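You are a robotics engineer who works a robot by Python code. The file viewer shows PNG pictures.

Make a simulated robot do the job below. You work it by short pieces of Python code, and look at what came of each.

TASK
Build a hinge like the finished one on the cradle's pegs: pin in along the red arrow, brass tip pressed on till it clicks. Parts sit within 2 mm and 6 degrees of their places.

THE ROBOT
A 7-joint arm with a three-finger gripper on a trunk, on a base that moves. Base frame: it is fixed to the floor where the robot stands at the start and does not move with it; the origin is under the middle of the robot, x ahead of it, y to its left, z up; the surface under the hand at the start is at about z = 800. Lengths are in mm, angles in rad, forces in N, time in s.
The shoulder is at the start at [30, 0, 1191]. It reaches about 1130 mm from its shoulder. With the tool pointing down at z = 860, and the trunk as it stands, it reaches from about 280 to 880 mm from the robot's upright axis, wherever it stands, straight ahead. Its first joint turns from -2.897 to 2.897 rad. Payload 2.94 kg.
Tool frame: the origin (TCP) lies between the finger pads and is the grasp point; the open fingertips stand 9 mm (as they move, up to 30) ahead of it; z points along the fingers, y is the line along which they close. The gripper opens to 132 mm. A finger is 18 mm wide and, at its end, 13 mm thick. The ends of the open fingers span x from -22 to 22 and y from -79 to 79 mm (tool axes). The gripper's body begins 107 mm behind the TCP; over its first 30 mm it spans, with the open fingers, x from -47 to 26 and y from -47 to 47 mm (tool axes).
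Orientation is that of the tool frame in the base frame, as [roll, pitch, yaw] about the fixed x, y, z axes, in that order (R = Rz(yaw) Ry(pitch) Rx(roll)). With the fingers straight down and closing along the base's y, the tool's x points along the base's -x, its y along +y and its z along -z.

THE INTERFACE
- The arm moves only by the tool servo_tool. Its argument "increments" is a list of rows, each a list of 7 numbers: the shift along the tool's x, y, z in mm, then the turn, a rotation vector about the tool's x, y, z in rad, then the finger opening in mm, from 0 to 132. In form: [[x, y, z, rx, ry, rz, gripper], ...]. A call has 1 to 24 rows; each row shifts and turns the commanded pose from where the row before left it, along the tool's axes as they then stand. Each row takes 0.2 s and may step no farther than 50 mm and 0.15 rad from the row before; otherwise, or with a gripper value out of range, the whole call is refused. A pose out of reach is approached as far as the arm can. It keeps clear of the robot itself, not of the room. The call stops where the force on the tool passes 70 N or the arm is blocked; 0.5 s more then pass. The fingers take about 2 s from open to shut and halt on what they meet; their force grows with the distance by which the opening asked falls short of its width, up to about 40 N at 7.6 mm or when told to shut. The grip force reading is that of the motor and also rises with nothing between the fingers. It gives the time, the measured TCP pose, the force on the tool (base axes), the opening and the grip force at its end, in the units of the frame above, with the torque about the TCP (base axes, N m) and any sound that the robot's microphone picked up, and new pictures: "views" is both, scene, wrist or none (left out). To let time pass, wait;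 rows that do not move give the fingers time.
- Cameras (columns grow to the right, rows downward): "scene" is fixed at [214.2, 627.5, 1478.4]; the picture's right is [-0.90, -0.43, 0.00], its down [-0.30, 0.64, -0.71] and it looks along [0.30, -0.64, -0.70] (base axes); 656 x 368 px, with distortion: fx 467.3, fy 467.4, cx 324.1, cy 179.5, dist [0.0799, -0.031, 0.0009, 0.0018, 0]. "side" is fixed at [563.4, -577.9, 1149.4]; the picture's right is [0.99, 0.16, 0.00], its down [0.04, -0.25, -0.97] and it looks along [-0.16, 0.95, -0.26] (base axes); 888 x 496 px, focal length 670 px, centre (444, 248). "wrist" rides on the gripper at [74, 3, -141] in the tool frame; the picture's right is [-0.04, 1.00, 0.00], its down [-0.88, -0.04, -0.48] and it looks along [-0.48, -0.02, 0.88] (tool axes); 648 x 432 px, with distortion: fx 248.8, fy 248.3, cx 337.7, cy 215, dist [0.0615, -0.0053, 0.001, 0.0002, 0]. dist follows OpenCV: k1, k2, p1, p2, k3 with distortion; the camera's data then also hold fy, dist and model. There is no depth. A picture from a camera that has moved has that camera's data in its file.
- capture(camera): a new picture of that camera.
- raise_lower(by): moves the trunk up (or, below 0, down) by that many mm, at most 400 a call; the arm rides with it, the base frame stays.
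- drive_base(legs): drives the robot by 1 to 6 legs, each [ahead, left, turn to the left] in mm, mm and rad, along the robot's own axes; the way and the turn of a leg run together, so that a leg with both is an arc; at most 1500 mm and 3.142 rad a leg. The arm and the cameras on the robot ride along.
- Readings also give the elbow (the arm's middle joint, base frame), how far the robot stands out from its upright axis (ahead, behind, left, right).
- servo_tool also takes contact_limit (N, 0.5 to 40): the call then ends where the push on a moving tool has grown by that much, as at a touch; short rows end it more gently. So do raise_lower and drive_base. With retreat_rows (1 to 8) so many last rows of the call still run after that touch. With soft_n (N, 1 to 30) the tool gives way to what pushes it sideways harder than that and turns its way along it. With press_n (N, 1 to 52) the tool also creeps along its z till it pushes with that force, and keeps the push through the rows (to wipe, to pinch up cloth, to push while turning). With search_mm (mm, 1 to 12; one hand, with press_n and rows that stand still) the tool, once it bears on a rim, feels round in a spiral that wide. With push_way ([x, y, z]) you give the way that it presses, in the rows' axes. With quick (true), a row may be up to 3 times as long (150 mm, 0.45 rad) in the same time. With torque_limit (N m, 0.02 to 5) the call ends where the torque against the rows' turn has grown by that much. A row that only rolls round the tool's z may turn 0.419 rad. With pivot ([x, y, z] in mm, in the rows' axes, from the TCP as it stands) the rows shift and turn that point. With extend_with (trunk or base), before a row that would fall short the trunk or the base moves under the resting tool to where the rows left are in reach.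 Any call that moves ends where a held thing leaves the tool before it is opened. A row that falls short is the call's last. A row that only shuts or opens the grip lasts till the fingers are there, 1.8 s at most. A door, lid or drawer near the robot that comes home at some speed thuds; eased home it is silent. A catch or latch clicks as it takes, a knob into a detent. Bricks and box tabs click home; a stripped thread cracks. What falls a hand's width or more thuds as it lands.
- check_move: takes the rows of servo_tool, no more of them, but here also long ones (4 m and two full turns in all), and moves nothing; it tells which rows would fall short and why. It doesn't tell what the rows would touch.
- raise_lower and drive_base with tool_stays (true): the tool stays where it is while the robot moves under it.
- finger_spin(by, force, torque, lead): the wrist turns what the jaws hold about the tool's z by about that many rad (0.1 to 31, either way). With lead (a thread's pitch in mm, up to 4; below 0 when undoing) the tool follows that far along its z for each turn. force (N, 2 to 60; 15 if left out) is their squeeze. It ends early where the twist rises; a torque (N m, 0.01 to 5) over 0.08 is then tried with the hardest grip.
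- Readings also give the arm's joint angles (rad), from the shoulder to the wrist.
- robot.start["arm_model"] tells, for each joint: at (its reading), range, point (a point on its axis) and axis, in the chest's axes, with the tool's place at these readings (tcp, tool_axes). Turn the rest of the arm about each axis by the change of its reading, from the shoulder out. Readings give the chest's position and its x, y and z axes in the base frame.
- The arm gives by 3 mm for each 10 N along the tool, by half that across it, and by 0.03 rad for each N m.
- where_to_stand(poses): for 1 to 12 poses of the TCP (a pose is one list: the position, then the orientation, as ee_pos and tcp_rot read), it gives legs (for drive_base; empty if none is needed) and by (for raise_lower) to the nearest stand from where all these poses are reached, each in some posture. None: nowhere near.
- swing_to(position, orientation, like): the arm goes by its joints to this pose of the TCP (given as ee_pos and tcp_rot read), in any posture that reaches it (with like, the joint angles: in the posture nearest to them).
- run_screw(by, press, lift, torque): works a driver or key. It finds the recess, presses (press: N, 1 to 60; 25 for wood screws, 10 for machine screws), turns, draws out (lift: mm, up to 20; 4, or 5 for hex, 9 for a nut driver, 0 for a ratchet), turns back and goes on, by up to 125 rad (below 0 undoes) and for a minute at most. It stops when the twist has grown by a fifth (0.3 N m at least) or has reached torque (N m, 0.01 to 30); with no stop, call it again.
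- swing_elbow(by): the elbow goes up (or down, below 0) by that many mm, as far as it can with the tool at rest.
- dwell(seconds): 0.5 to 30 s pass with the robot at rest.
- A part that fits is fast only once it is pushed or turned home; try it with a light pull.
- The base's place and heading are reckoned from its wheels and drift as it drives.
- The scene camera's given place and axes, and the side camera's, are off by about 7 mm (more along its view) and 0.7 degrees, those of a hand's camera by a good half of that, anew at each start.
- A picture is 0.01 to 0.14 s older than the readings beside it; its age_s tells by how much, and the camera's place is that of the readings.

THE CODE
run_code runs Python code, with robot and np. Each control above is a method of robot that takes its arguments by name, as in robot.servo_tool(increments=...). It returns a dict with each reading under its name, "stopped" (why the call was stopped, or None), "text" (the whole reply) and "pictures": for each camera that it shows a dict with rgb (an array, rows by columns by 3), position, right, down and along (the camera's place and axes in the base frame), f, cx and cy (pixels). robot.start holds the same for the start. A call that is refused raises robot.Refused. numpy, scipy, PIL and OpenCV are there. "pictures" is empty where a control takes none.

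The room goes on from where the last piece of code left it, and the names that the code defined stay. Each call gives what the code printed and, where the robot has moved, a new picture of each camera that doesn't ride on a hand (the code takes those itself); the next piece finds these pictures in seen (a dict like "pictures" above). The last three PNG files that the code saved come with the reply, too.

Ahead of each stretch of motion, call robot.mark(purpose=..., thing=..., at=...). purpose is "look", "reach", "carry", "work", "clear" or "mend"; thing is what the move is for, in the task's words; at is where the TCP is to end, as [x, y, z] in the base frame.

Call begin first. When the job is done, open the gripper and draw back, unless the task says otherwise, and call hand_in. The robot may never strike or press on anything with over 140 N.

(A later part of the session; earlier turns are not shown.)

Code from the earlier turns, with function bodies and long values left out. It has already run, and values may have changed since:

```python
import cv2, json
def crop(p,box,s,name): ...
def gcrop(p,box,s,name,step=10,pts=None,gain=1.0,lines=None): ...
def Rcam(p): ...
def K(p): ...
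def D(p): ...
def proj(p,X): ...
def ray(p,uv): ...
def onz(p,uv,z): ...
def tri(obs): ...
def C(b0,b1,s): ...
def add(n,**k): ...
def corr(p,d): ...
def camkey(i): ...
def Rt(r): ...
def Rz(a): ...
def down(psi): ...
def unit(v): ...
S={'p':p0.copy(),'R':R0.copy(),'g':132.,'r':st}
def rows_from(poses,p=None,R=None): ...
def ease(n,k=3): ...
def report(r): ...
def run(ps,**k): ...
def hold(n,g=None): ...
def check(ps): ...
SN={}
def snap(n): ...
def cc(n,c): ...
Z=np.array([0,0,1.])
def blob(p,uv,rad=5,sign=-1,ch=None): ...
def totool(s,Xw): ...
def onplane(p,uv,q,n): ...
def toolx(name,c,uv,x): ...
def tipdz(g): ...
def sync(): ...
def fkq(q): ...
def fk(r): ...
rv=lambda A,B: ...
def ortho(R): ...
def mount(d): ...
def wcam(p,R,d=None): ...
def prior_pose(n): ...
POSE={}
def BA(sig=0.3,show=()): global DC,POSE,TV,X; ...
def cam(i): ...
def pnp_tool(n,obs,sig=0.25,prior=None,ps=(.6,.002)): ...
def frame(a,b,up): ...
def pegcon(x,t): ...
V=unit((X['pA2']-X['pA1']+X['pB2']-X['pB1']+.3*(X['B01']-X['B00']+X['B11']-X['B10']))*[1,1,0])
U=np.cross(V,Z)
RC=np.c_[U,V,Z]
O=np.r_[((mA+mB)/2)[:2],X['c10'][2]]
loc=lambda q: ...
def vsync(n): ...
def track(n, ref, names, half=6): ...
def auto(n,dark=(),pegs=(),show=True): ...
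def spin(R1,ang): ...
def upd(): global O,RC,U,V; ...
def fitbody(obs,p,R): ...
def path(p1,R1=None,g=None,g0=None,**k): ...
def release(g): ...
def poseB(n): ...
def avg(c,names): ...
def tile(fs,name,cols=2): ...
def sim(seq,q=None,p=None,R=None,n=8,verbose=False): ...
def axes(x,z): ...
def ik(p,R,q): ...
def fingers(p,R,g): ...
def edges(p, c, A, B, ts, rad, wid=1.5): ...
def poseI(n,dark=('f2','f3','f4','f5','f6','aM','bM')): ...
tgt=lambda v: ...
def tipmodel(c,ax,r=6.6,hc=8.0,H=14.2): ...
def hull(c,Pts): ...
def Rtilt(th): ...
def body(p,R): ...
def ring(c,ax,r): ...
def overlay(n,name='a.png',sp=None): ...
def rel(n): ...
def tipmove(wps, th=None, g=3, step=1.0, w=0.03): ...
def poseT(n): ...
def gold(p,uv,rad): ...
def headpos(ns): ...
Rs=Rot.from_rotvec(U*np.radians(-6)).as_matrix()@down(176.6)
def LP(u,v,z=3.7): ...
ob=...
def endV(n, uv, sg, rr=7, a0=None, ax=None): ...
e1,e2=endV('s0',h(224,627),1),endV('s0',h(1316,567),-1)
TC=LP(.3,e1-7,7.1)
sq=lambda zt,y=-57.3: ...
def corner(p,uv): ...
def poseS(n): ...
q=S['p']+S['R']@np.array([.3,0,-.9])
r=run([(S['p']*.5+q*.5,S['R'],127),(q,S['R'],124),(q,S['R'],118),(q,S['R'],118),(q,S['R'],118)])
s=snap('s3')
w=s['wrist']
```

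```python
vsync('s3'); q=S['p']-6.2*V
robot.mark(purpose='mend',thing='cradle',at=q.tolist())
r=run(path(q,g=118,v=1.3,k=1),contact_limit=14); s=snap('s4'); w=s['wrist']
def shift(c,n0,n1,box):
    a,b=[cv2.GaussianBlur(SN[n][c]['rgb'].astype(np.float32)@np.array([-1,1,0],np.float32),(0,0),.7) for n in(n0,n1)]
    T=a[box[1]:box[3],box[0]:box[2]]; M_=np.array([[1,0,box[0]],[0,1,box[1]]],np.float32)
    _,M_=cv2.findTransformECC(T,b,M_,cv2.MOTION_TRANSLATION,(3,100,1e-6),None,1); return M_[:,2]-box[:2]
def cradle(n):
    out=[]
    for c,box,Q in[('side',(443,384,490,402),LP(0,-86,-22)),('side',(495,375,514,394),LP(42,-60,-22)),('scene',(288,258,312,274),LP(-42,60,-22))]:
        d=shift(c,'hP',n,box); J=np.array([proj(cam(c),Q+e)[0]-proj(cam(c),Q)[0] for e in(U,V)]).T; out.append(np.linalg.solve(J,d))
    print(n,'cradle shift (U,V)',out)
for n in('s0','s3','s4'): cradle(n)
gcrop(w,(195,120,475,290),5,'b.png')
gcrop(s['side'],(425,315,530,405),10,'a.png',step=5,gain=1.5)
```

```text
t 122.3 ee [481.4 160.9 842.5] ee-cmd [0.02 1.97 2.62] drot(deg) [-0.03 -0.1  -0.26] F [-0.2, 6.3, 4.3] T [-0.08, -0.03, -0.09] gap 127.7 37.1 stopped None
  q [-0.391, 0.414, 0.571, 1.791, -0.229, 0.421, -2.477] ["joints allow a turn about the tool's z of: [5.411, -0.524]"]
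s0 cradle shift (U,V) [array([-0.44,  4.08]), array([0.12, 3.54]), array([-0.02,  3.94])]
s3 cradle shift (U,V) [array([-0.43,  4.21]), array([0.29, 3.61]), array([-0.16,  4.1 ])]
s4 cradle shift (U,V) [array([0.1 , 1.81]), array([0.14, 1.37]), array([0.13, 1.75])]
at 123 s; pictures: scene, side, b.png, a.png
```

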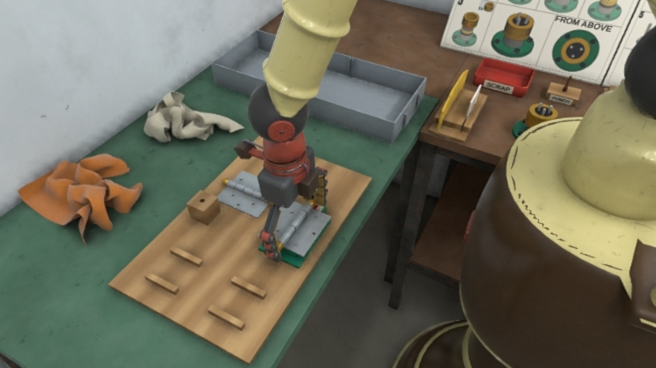

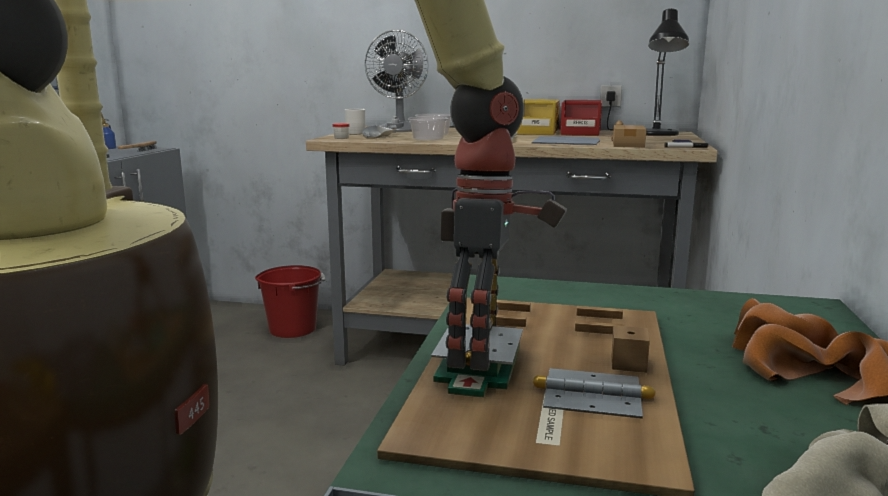

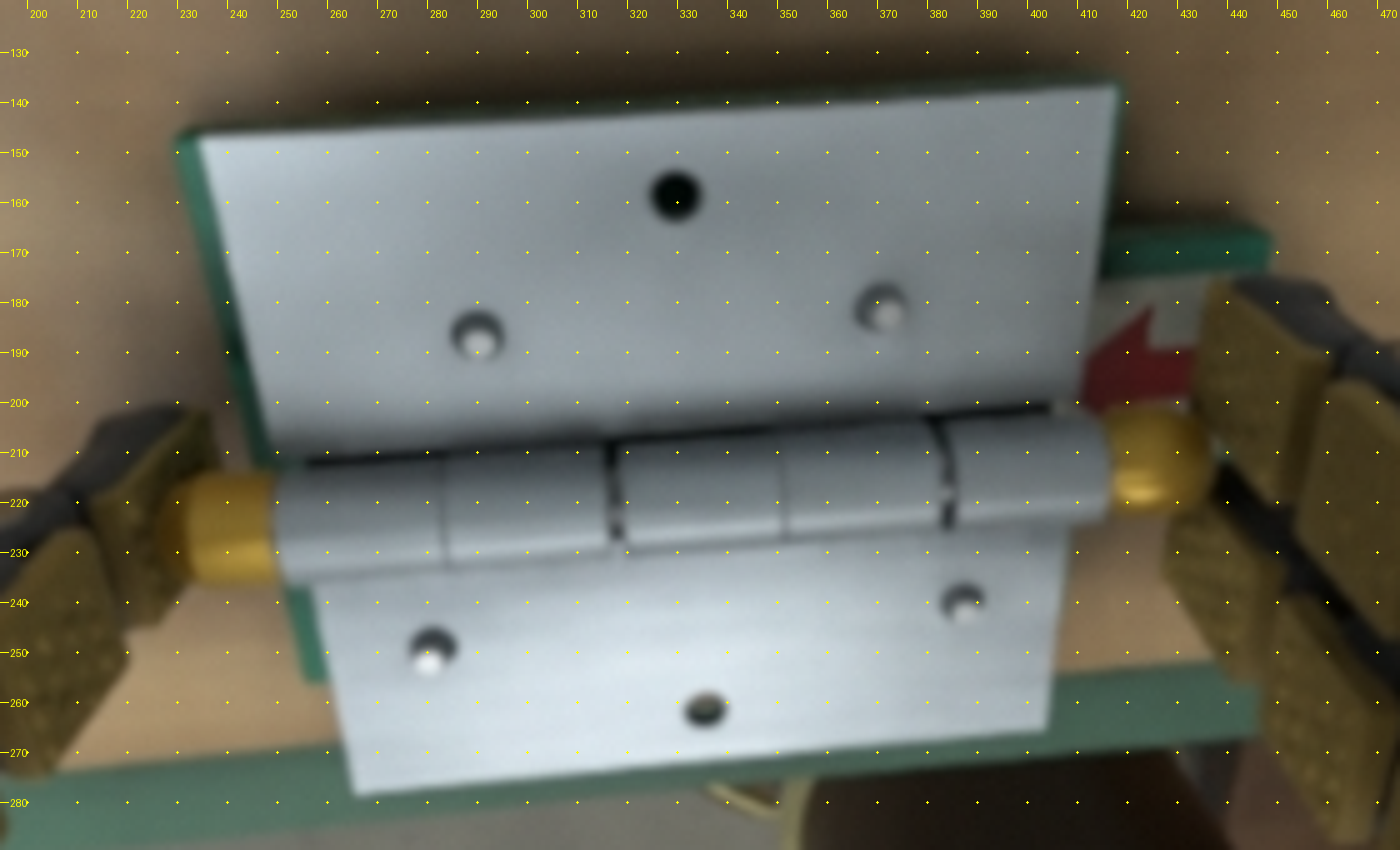

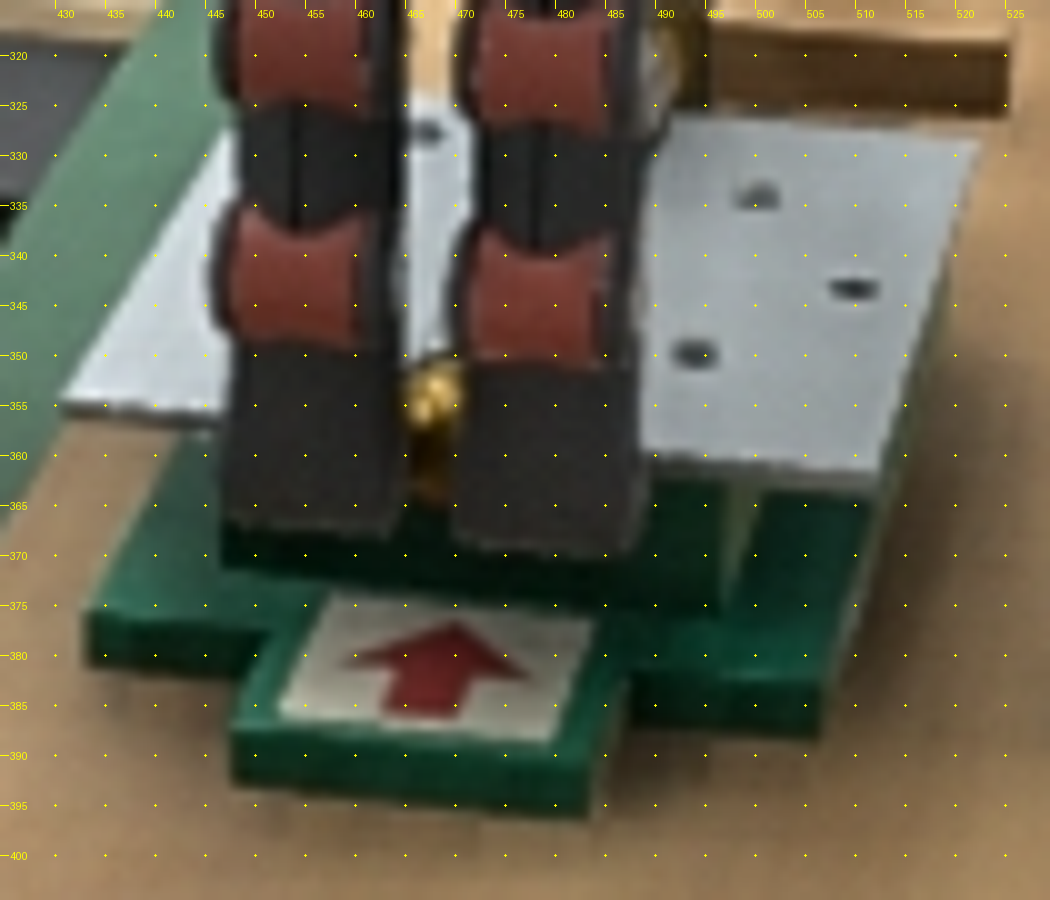

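```python
snap('c1')
print(S['p'],S['g'], loc(S['p']))
print(S['r']['text'])
print(cradle('c1'))
from PIL import Image
Image.fromarray(SN['c1']['wrist']['rgb']).resize((1296,864)).save('a.png')
Image.fromarray(SN['c1']['side']['rgb']).save('b.png')
Image.fromarray(SN['c1']['scene']['rgb']).resize((1312,736)).save('c.png')
```

```text
[481.38 158.93 839.88] 118.0 [ 0.29 -1.51  4.83]
time: 122.3
ee_pos: [481.4, 160.9, 842.5]
tcp_rot: [3.036, 0.003, -0.063]
wrist_force: [-0.2, 6.3, 4.3]
ft_torque: [-0.08, -0.03, -0.09]
finger_gap: 127.7
grip_force: 37.1
joint angles: [-0.391, 0.414, 0.571, 1.791, -0.229, 0.421, -2.477]
elbow: [304.1, 111.6, 1483.0]
joints allow a turn about the tool's z of: [5.411, -0.524]
trunk travel left (down, up): [-255.0, 285.0]
robot x, y, heading: [1.2, 1.3, -0.002]
stands out: [579.0, 270.0, 280.0, 270.0]
chest position: [5.3, 3.2, 1186.0]
chest axes: [[1.0, 0.0001, -0.0039], [-0.0001, 1.0, -0.0035], [0.0039, 0.0035, 1.0]]
c1 cradle shift (U,V) [array([0.27, 1.66]), array([0.18, 1.1 ]), array([0.01, 1.77])]
None
at 125 s; pictures: a.png, b.png, c.png
```

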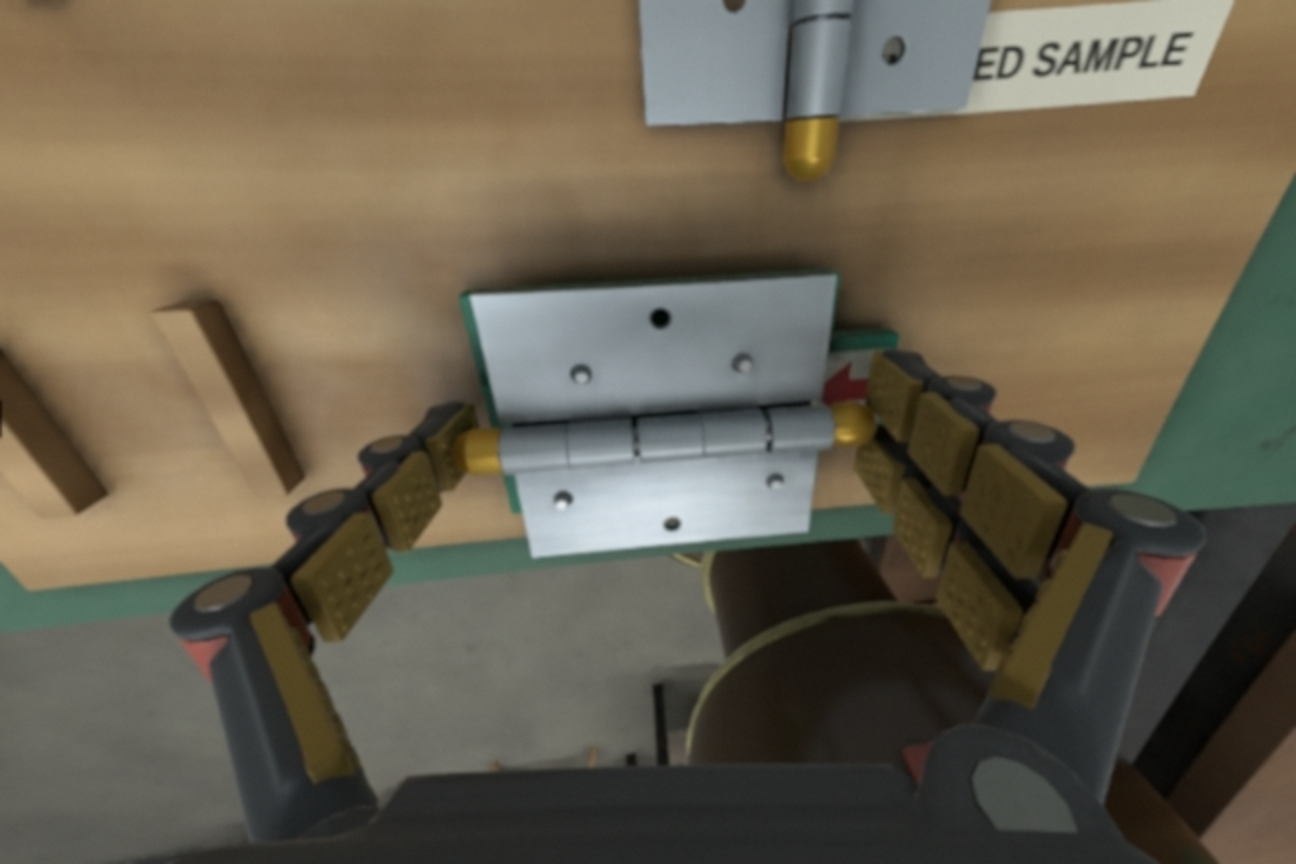

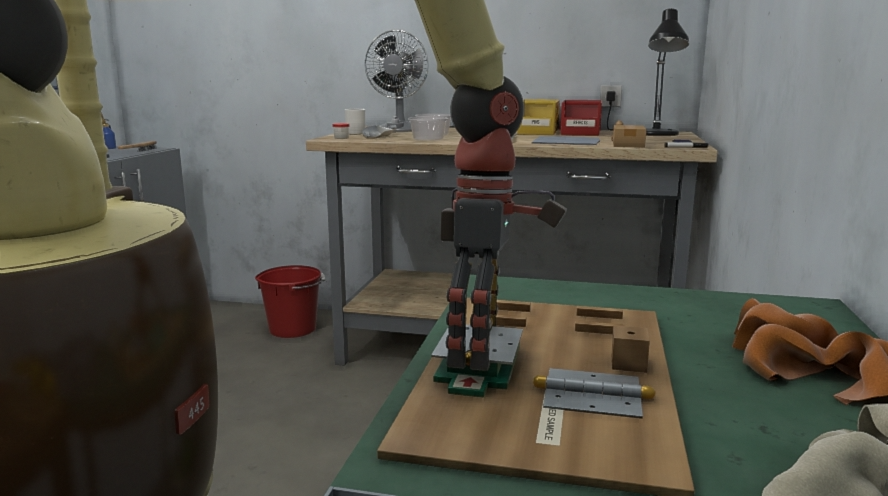

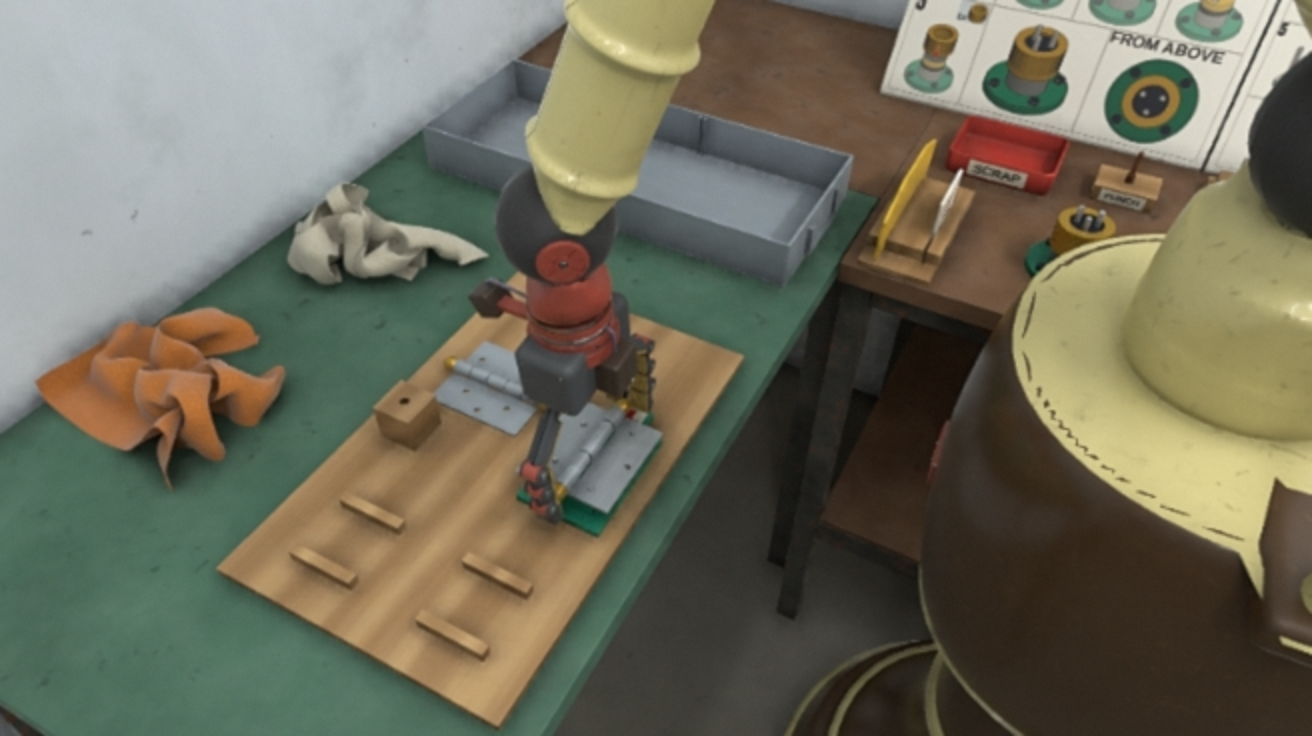

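```python
p1=S['p']-1.5*V
robot.mark(purpose='mend',thing='cradle',at=(np.array(S['r']['ee_pos'])-1.5*V).tolist())
p0=S['p'].copy()
r=run([(p0-1.5*V*t,S['R'].copy(),118.0) for t in (0.33,0.66,1,1,1)])
snap('c2'); cradle('c2')
print(loc(S['p']),loc(np.array(r['ee_pos'])))
```

```text
t 126.3 ee [481.4 158.3 842.5] ee-cmd [0.11 0.86 2.62] drot(deg) [ 0.09  0.01 -0.14] F [-0.3, 6.2, 1.6] T [0.03, 0.01, 0.01] gap 127.7 37.4 stopped None
  q [-0.386, 0.412, 0.571, 1.792, -0.227, 0.419, -2.484] ['mean force: [0.06, 5.78, 1.15]', "joints allow a turn about the tool's z of: [5.411, -0.524]"]
c2 cradle shift (U,V) [array([ 0.56, -0.91]), array([ 0.65, -1.94]), array([ 0.03, -1.03])]
[ 0.29 -3.01  4.83] [ 0.35 -2.14  7.45]
at 127 s; pictures: scene, side
```

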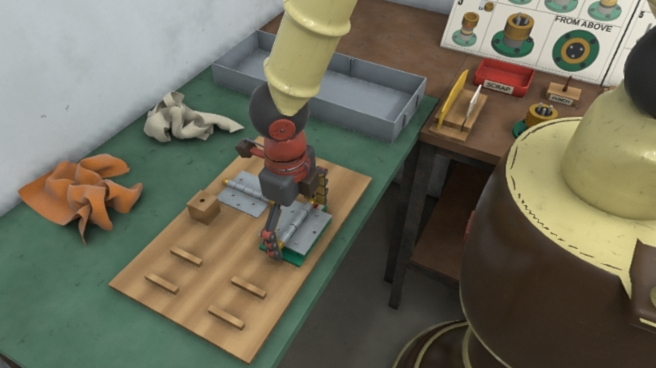

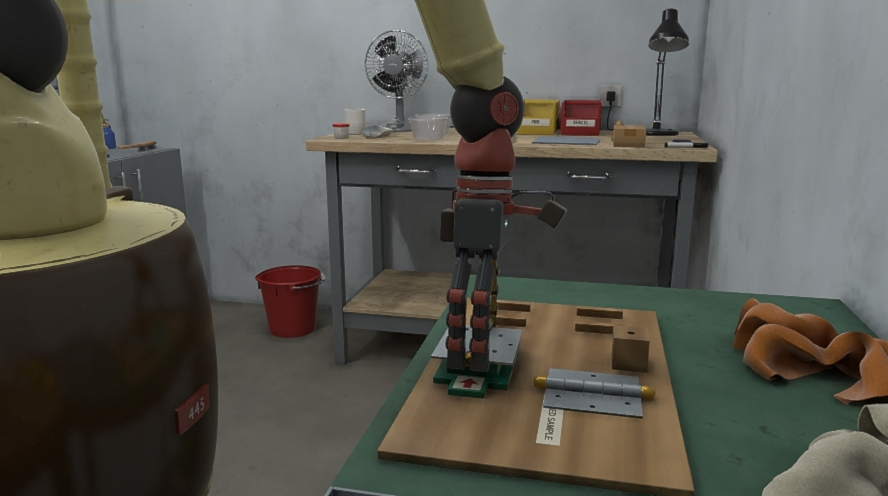

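```python
p0=S['p'].copy()
robot.mark(purpose='work',thing='pin',at=(np.array(S['r']['ee_pos'])+1.6*V).tolist())
r=run([(p0+2.7*V*t,S['R'].copy(),118.0) for t in (0.25,0.5,0.75,1,1,1)])
snap('c3'); cradle('c3')
print(loc(S['p']),loc(np.array(r['ee_pos'])))
gcrop(SN['c3']['wrist'],(200,130,470,290),5,'a.png',step=0)
```

```text
t 128.3 ee [481.3 158.5 840.8] ee-cmd [-0.15 -1.63  0.92] drot(deg) [ 0.09  0.01 -0.14] F [-0.1, -1.6, 2.7] T [0.03, 0.0, 0.01] gap 127.7 37.6 stopped None
  q [-0.389, 0.414, 0.571, 1.791, -0.227, 0.422, -2.482] ['mean force: [0.68, -0.83, 2.93]', "joints allow a turn about the tool's z of: [5.411, -0.524]"]
c3 cradle shift (U,V) [array([ 0.6 , -0.92]), array([ 0.66, -1.98]), array([ 0.03, -1.05])]
[ 0.29 -0.31  4.83] [ 0.24 -1.94  5.75]
at 129 s; pictures: scene, side, a.png
```

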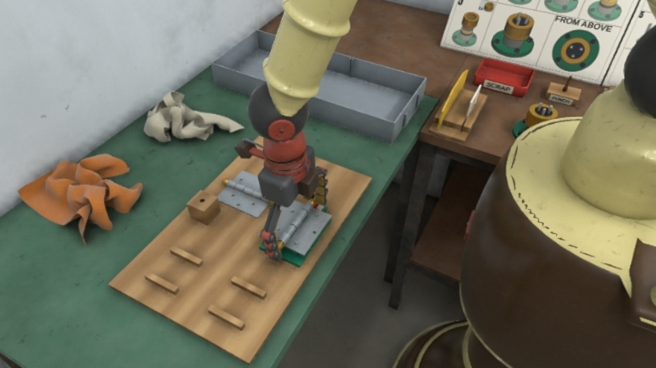

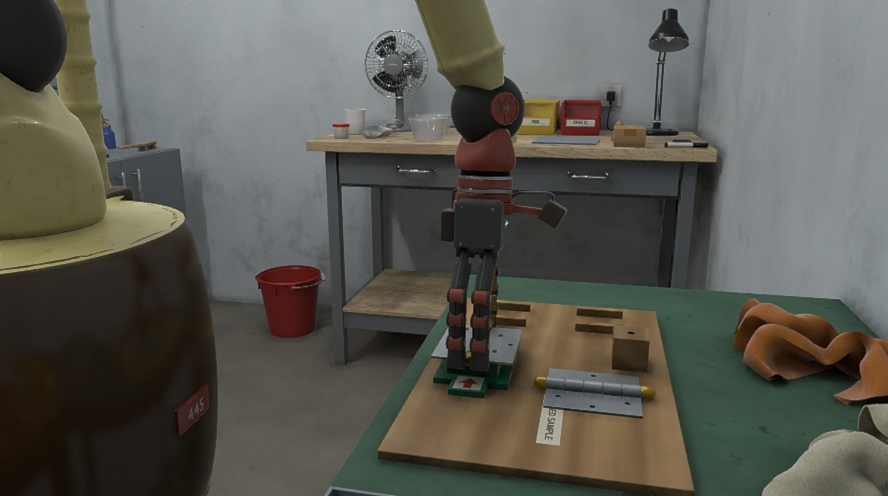

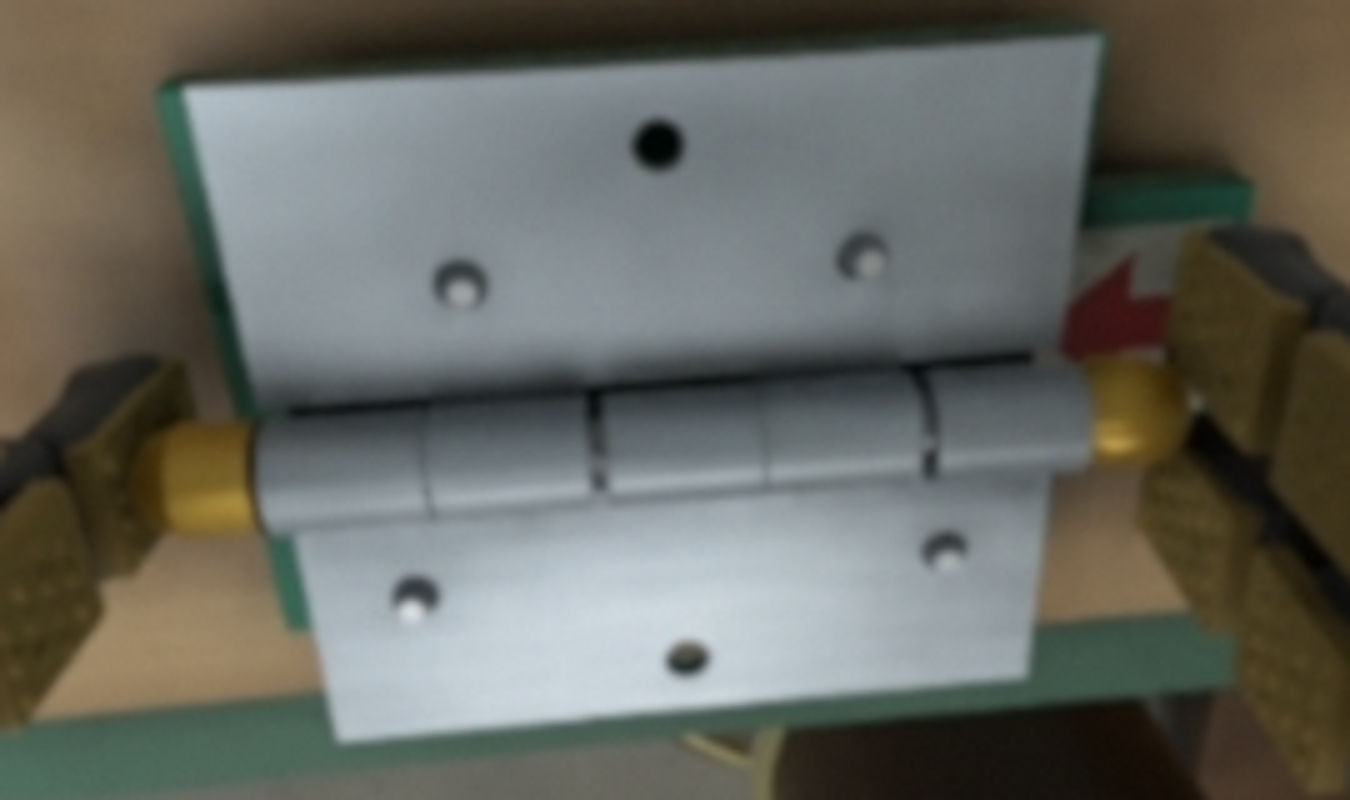

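```python
robot.mark(purpose='clear',thing='pin',at=(S['p']-40*S['R'][:,2]).tolist())
r=release(132)
snap('c4'); cradle('c4')
print(loc(S['p']),loc(np.array(r['ee_pos'])))
gcrop(SN['c4']['wrist'],(200,130,470,290),5,'a.png',step=0)
gcrop(SN['c4']['side'],(420,310,540,400),9,'b.png',step=0)
gcrop(SN['c4']['scene'],(245,180,345,275),9,'c.png',step=0)
import inspect
```

```text
t 129.9 ee [481.9 160.9 840.3] ee-cmd [0.45 0.77 0.42] drot(deg) [-0.02  0.07 -0.6 ] F [-0.4, 0.5, -0.5] T [0.0, 0.0, 0.01] gap 132.1 0.0 stopped None
  q [-0.391, 0.415, 0.571, 1.789, -0.225, 0.424, -2.473] ['mean force: [-0.06, -1.01, 1.13]', "joints allow a turn about the tool's z of: [5.411, -0.524]"]
c4 cradle shift (U,V) [array([ 0.61, -1.  ]), array([ 0.65, -1.65]), array([ 0.11, -1.  ])]
[ 0.29 -0.31  4.83] [0.69 0.49 5.25]
at 130 s; pictures: scene, side, a.png, b.png, c.png
```

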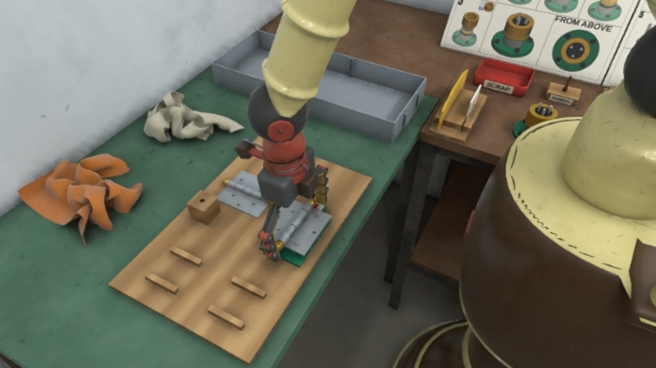

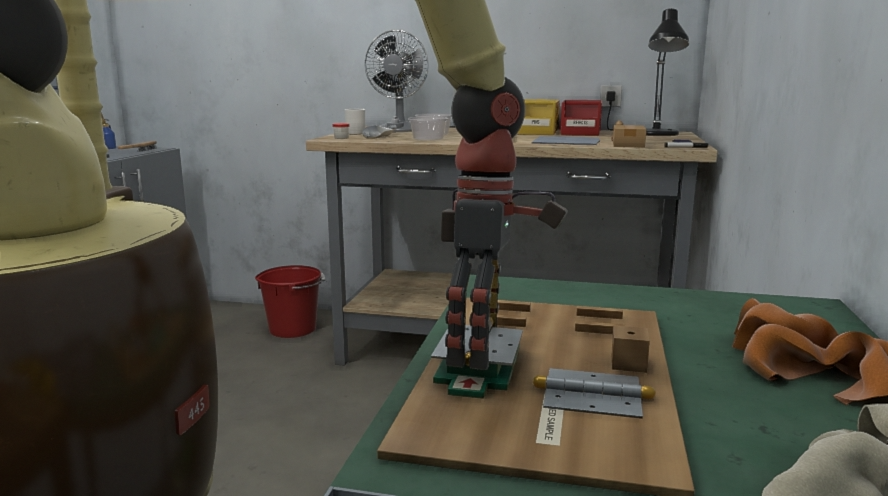

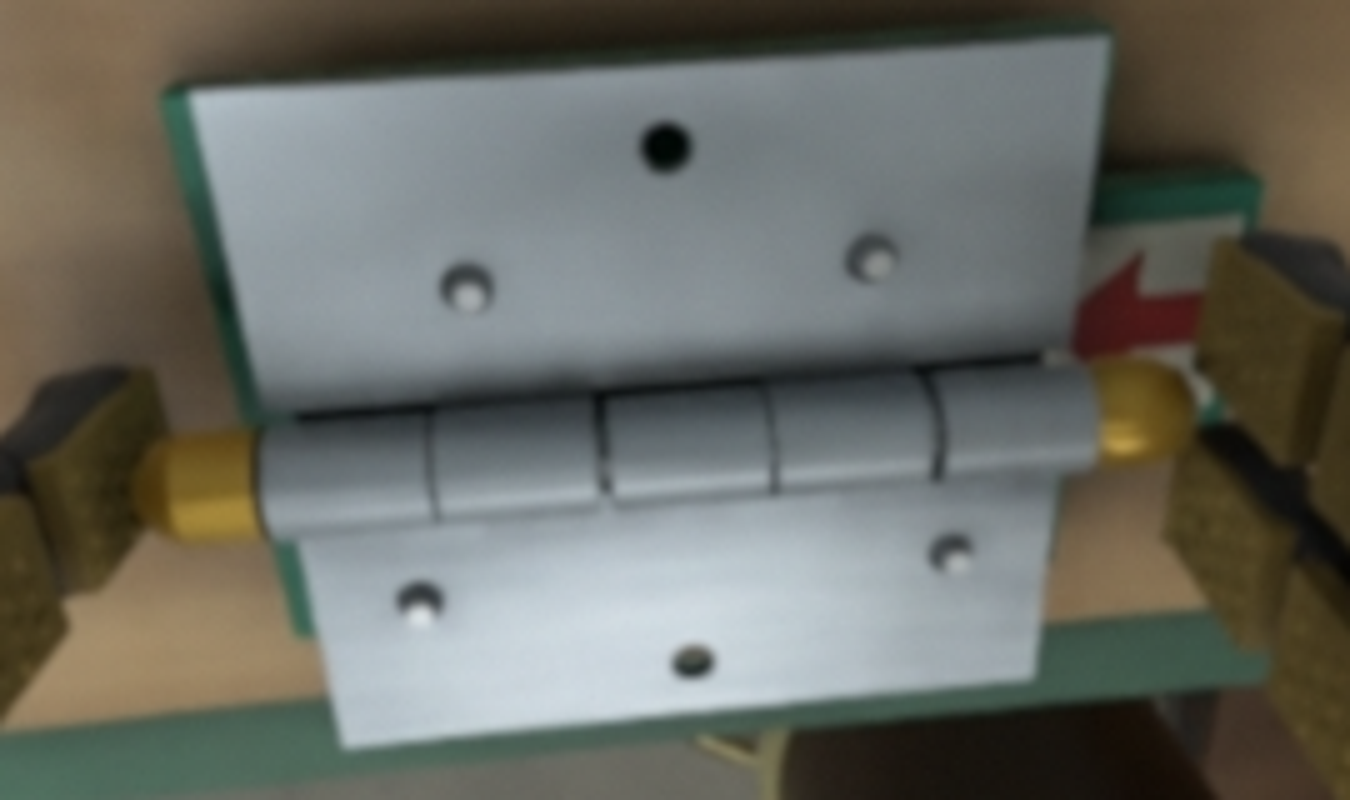

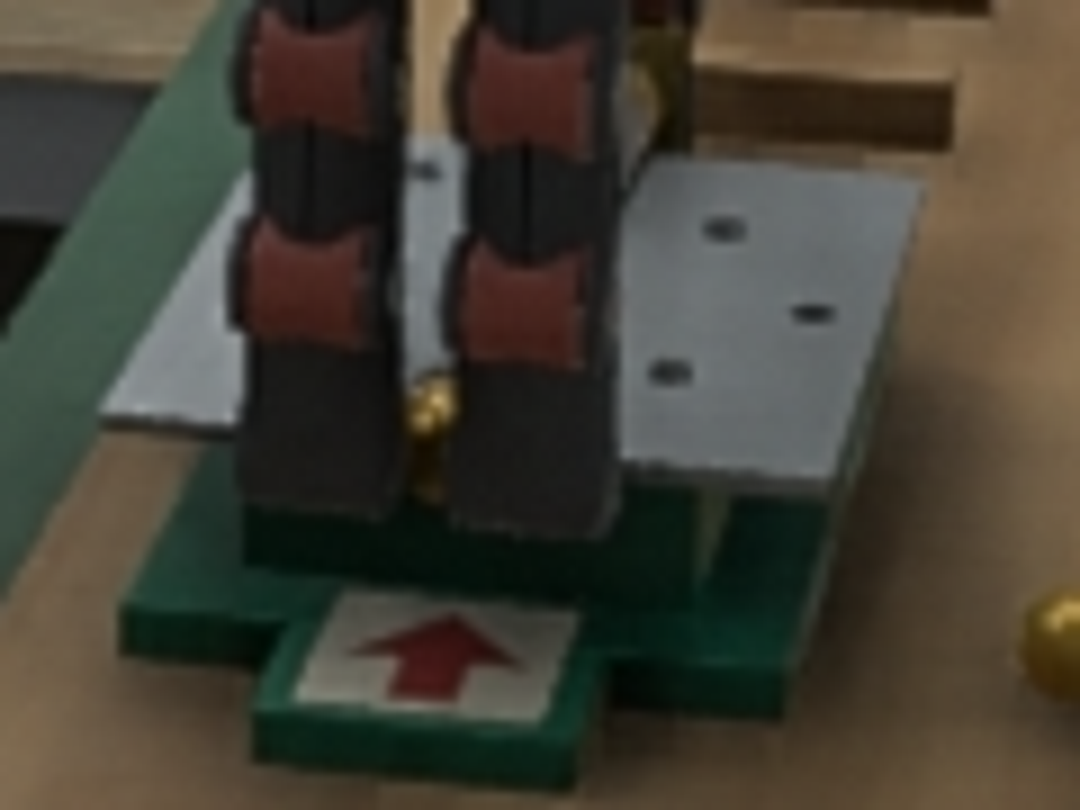

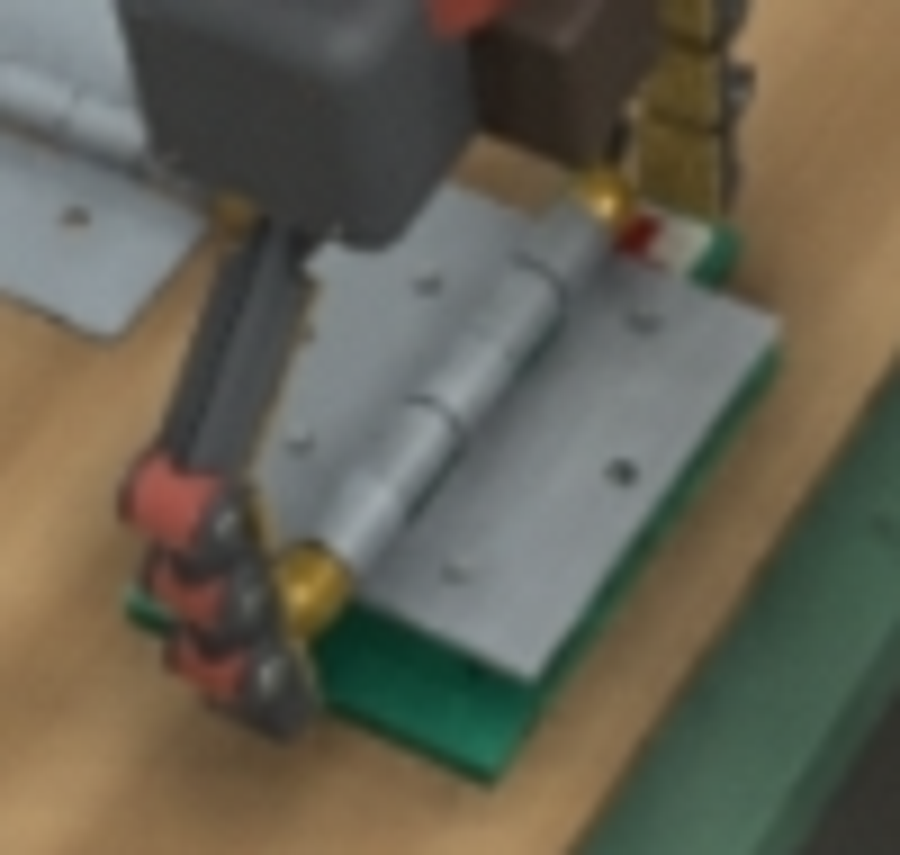

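```python
for n,s in SN.items():
    if 'p' in s:
        R=s['R']; print(n, 'loc',np.round(loc(s['p']),1),'z',np.round(RC.T@R[:,2],2),'x',np.round(RC.T@R[:,0],2))
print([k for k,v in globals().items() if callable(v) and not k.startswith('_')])
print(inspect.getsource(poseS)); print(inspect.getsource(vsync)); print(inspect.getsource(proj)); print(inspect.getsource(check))
```

```text
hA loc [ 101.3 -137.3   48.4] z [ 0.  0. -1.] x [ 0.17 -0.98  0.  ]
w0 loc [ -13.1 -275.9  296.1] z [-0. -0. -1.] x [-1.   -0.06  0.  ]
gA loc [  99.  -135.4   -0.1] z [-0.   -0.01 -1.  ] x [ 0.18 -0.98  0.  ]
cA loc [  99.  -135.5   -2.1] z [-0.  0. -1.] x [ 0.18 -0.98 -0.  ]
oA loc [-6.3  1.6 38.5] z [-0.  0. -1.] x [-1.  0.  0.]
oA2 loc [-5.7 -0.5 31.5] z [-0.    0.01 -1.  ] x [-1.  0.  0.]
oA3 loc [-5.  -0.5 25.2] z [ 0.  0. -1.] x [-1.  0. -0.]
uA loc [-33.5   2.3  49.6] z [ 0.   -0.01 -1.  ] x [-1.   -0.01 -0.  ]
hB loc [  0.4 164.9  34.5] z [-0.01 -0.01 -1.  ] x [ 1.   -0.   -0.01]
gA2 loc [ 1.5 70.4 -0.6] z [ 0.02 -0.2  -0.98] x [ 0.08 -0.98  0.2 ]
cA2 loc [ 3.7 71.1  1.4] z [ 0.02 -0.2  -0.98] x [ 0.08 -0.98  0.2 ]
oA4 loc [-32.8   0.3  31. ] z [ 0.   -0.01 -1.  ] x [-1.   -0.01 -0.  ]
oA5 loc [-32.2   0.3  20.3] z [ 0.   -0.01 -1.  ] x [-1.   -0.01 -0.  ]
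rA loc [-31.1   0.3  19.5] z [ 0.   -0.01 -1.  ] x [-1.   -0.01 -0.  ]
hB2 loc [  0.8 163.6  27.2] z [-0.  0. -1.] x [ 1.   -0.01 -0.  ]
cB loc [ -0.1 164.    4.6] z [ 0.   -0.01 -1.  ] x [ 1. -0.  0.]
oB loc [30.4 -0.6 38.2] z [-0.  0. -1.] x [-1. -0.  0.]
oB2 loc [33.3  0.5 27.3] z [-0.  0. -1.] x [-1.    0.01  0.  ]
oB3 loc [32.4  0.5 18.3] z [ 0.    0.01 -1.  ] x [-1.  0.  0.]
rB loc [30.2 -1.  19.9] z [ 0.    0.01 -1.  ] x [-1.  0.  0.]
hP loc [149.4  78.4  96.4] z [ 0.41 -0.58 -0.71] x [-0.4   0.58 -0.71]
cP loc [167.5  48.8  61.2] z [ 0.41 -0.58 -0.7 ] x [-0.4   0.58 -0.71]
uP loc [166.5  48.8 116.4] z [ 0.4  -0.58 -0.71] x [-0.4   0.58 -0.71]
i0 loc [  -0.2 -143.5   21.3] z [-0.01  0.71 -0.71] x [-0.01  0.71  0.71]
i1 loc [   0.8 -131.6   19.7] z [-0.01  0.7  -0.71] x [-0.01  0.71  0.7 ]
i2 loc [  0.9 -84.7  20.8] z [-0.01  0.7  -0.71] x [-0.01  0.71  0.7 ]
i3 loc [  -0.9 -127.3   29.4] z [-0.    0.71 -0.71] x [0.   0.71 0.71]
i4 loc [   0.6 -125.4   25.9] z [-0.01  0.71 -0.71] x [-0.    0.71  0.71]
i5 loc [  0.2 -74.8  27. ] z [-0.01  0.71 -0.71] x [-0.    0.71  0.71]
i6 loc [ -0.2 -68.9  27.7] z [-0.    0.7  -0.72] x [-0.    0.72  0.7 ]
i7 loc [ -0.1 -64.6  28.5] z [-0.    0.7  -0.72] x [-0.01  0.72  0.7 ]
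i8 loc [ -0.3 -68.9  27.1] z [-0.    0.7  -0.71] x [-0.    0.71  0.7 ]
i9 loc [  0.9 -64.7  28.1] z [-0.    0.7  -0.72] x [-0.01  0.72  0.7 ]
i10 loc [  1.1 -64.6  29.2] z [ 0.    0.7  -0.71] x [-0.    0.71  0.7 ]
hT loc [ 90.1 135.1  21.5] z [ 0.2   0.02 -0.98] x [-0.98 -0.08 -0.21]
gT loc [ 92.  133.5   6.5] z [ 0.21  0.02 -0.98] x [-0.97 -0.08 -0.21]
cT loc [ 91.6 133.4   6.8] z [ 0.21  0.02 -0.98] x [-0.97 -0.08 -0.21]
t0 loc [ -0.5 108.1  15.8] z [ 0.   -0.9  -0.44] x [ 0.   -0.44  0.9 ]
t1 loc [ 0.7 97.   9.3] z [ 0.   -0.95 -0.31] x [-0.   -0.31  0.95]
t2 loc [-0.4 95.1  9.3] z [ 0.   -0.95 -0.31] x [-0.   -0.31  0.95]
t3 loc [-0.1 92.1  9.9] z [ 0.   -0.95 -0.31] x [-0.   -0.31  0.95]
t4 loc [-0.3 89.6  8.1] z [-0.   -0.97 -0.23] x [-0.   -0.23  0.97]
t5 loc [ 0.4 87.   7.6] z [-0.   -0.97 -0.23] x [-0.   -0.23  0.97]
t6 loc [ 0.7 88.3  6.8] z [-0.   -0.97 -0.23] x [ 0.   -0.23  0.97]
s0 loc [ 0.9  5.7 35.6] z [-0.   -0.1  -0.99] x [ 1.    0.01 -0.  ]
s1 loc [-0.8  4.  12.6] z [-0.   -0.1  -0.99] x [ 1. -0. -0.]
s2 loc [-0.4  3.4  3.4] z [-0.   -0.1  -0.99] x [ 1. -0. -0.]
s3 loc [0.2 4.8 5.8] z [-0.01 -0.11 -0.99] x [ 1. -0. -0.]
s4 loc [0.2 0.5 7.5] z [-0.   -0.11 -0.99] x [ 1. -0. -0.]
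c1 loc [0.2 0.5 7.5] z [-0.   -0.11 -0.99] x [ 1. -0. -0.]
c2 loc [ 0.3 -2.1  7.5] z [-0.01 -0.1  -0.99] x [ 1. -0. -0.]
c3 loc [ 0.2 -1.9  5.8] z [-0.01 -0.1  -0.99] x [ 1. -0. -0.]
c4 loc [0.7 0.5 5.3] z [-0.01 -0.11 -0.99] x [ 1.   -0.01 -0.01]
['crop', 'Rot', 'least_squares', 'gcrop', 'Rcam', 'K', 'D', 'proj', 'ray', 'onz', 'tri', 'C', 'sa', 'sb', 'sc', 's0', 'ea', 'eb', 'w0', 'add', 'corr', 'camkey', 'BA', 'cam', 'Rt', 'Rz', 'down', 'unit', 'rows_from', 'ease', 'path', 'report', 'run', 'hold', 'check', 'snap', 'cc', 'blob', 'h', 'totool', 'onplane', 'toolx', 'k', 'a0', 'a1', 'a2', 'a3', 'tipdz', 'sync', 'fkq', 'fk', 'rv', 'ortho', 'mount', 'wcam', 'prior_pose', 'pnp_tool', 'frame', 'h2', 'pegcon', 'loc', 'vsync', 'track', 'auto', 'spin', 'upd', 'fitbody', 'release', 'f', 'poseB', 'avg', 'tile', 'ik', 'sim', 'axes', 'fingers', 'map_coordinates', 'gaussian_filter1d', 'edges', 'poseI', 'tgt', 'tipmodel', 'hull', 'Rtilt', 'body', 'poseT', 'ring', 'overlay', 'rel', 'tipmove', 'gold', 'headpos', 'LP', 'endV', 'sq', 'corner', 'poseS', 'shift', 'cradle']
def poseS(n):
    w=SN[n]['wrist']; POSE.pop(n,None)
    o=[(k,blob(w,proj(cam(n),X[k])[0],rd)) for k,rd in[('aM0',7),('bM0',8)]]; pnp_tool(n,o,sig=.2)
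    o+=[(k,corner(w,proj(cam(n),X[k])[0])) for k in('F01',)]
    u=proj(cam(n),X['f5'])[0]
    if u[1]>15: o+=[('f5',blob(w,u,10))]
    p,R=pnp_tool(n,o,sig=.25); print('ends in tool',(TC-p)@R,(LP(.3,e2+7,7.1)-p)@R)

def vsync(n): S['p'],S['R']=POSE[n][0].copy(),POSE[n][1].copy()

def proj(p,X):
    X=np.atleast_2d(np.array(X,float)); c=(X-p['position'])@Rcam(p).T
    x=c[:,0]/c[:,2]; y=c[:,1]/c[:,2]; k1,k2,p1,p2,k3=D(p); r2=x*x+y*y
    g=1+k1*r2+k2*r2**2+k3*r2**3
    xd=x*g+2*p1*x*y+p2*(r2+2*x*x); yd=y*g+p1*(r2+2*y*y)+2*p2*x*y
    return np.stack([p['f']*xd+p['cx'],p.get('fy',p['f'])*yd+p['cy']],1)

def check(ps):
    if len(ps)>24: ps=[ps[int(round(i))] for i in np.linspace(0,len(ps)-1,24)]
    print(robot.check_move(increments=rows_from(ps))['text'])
at 130 s; pictures: none, as the robot has not moved
```

```python
print({k:np.round(loc(v),1) for k,v in X.items() if np.linalg.norm(loc(v))<110})
print('TC',loc(TC),'e2',e2)
```

```text
{'pA1': array([-22.1, -36. ,   6.4]), 'pA2': array([-22. ,  36.1,   6.3]), 'pB1': array([ 22. , -24. ,   6.5]), 'pB2': array([22.1, 24. ,  6.4]), 'c00': array([-28.5, -48.2,  -0.1]), 'c10': array([ 28.8, -47.7,   0. ]), 'c11': array([28.6, 47.8, -0.1]), 'c01': array([-28.7,  46.9,  -0. ]), 'b00': array([-41.6, -60.2, -18.1]), 'b10': array([ 42. , -60.1, -18.1]), 'b11': array([ 41.6,  59.9, -18.1]), 'b01': array([-42.1,  59.5, -18.2]), 'F01': array([ 84.2,   1.1, -22.4]), 'aM': array([-36.9,   4.2,   3.3]), 'bM': array([37.3,  3.8,  3.5]), 'aM0': array([-37. ,   3.9,   3.5]), 'bM0': array([37. ,  3.7,  3.5])}
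TC [ 0.3  62.15  7.1 ] e2 -62.54640271713733
at 130 s; pictures: none, as the robot has not moved
```

```python
n='c4'; w=SN[n]['wrist']; POSE.pop(n,None)
DS=0.4*U-5.0*V
X['aM1']=X['aM0']+DS; X['bM1']=X['bM0']+DS
o=[(k,blob(w,proj(cam(n),X[k])[0],rd)) for k,rd in[('aM1',7),('bM1',8)]]; pnp_tool(n,o,sig=.2,ps=(2,.002))
o+=[('F01',corner(w,proj(cam(n),X['F01'])[0]))]
u=proj(cam(n),X['f5'])[0]
if u[1]>15: o+=[('f5',blob(w,u,10))]
p,R=pnp_tool(n,o,sig=.25,ps=(2,.002))
def circ(v,r=7.6,u0=.7,z0=7.1): return np.array([LP(u0+r*np.cos(a),v,z0+r*np.sin(a)) for a in np.linspace(-.5,np.pi-.5,30)])
gcrop(w,(210,195,290,255),14,'a.png',step=0,lines=[proj(cam(n),circ(v)) for v in (48.8,58)],pts=proj(cam(n),[LP(.7,65,7.1)]))
th=np.radians(58); zt=-V*np.sin(th)-Z*np.cos(th); xt=-V*np.cos(th)+Z*np.sin(th)
Rq=np.c_[xt,np.cross(zt,xt),zt]
TQ=LP(.7,56,7.1)           # point of the tip's axis that is gripped
pq=TQ-Rq@np.array([6.0,0,25.5])
pre=pq-16*zt
print('grip',loc(pq),'pre',loc(pre))
F=np.array([loc(x) for x in fingers(pq,Rq,15)]); print('lowest',F[F[:,2].argmin()],'min v',F[F[:,1].argmin()])
F=np.array([loc(x) for x in fingers(pq,Rq,30)]); print('lowest',F[F[:,2].argmin()],'min v',F[F[:,1].argmin()])
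print('body low',min(loc(x)[2] for x in body(pq,Rq)))
sim([('pre',pre,Rq)])
```

```text
pose c4 [481.89 160.32 839.17] -cmd [ 0.44  0.19 -0.71] [-0.06  0.07 -0.66] -read [-0.01 -0.58 -1.13] res [-0.1 -0.   0.1  0. ]
pose c4 [481.98 160.43 839.34] -cmd [ 0.53  0.3  -0.54] [-0.02  0.05 -0.54] -read [ 0.08 -0.47 -0.96] res [-0.1 -0.1  0.4  0.  -0.3 -0. ]
grip [ 0.7  80.8  15.52] pre [ 0.7  94.37 24.  ]
lowest [ -6.8   67.67 -18.62] min v [-20.8   44.36  18.69]
lowest [-14.3   66.81 -19.16] min v [-14.3   43.49  18.15]
body low 33.9575112073087
pre [-0.8   0.89  0.57  1.08 -0.59  1.5  -0.38] turn 101 min|q6| 0.44
at 130 s; pictures: a.png
```

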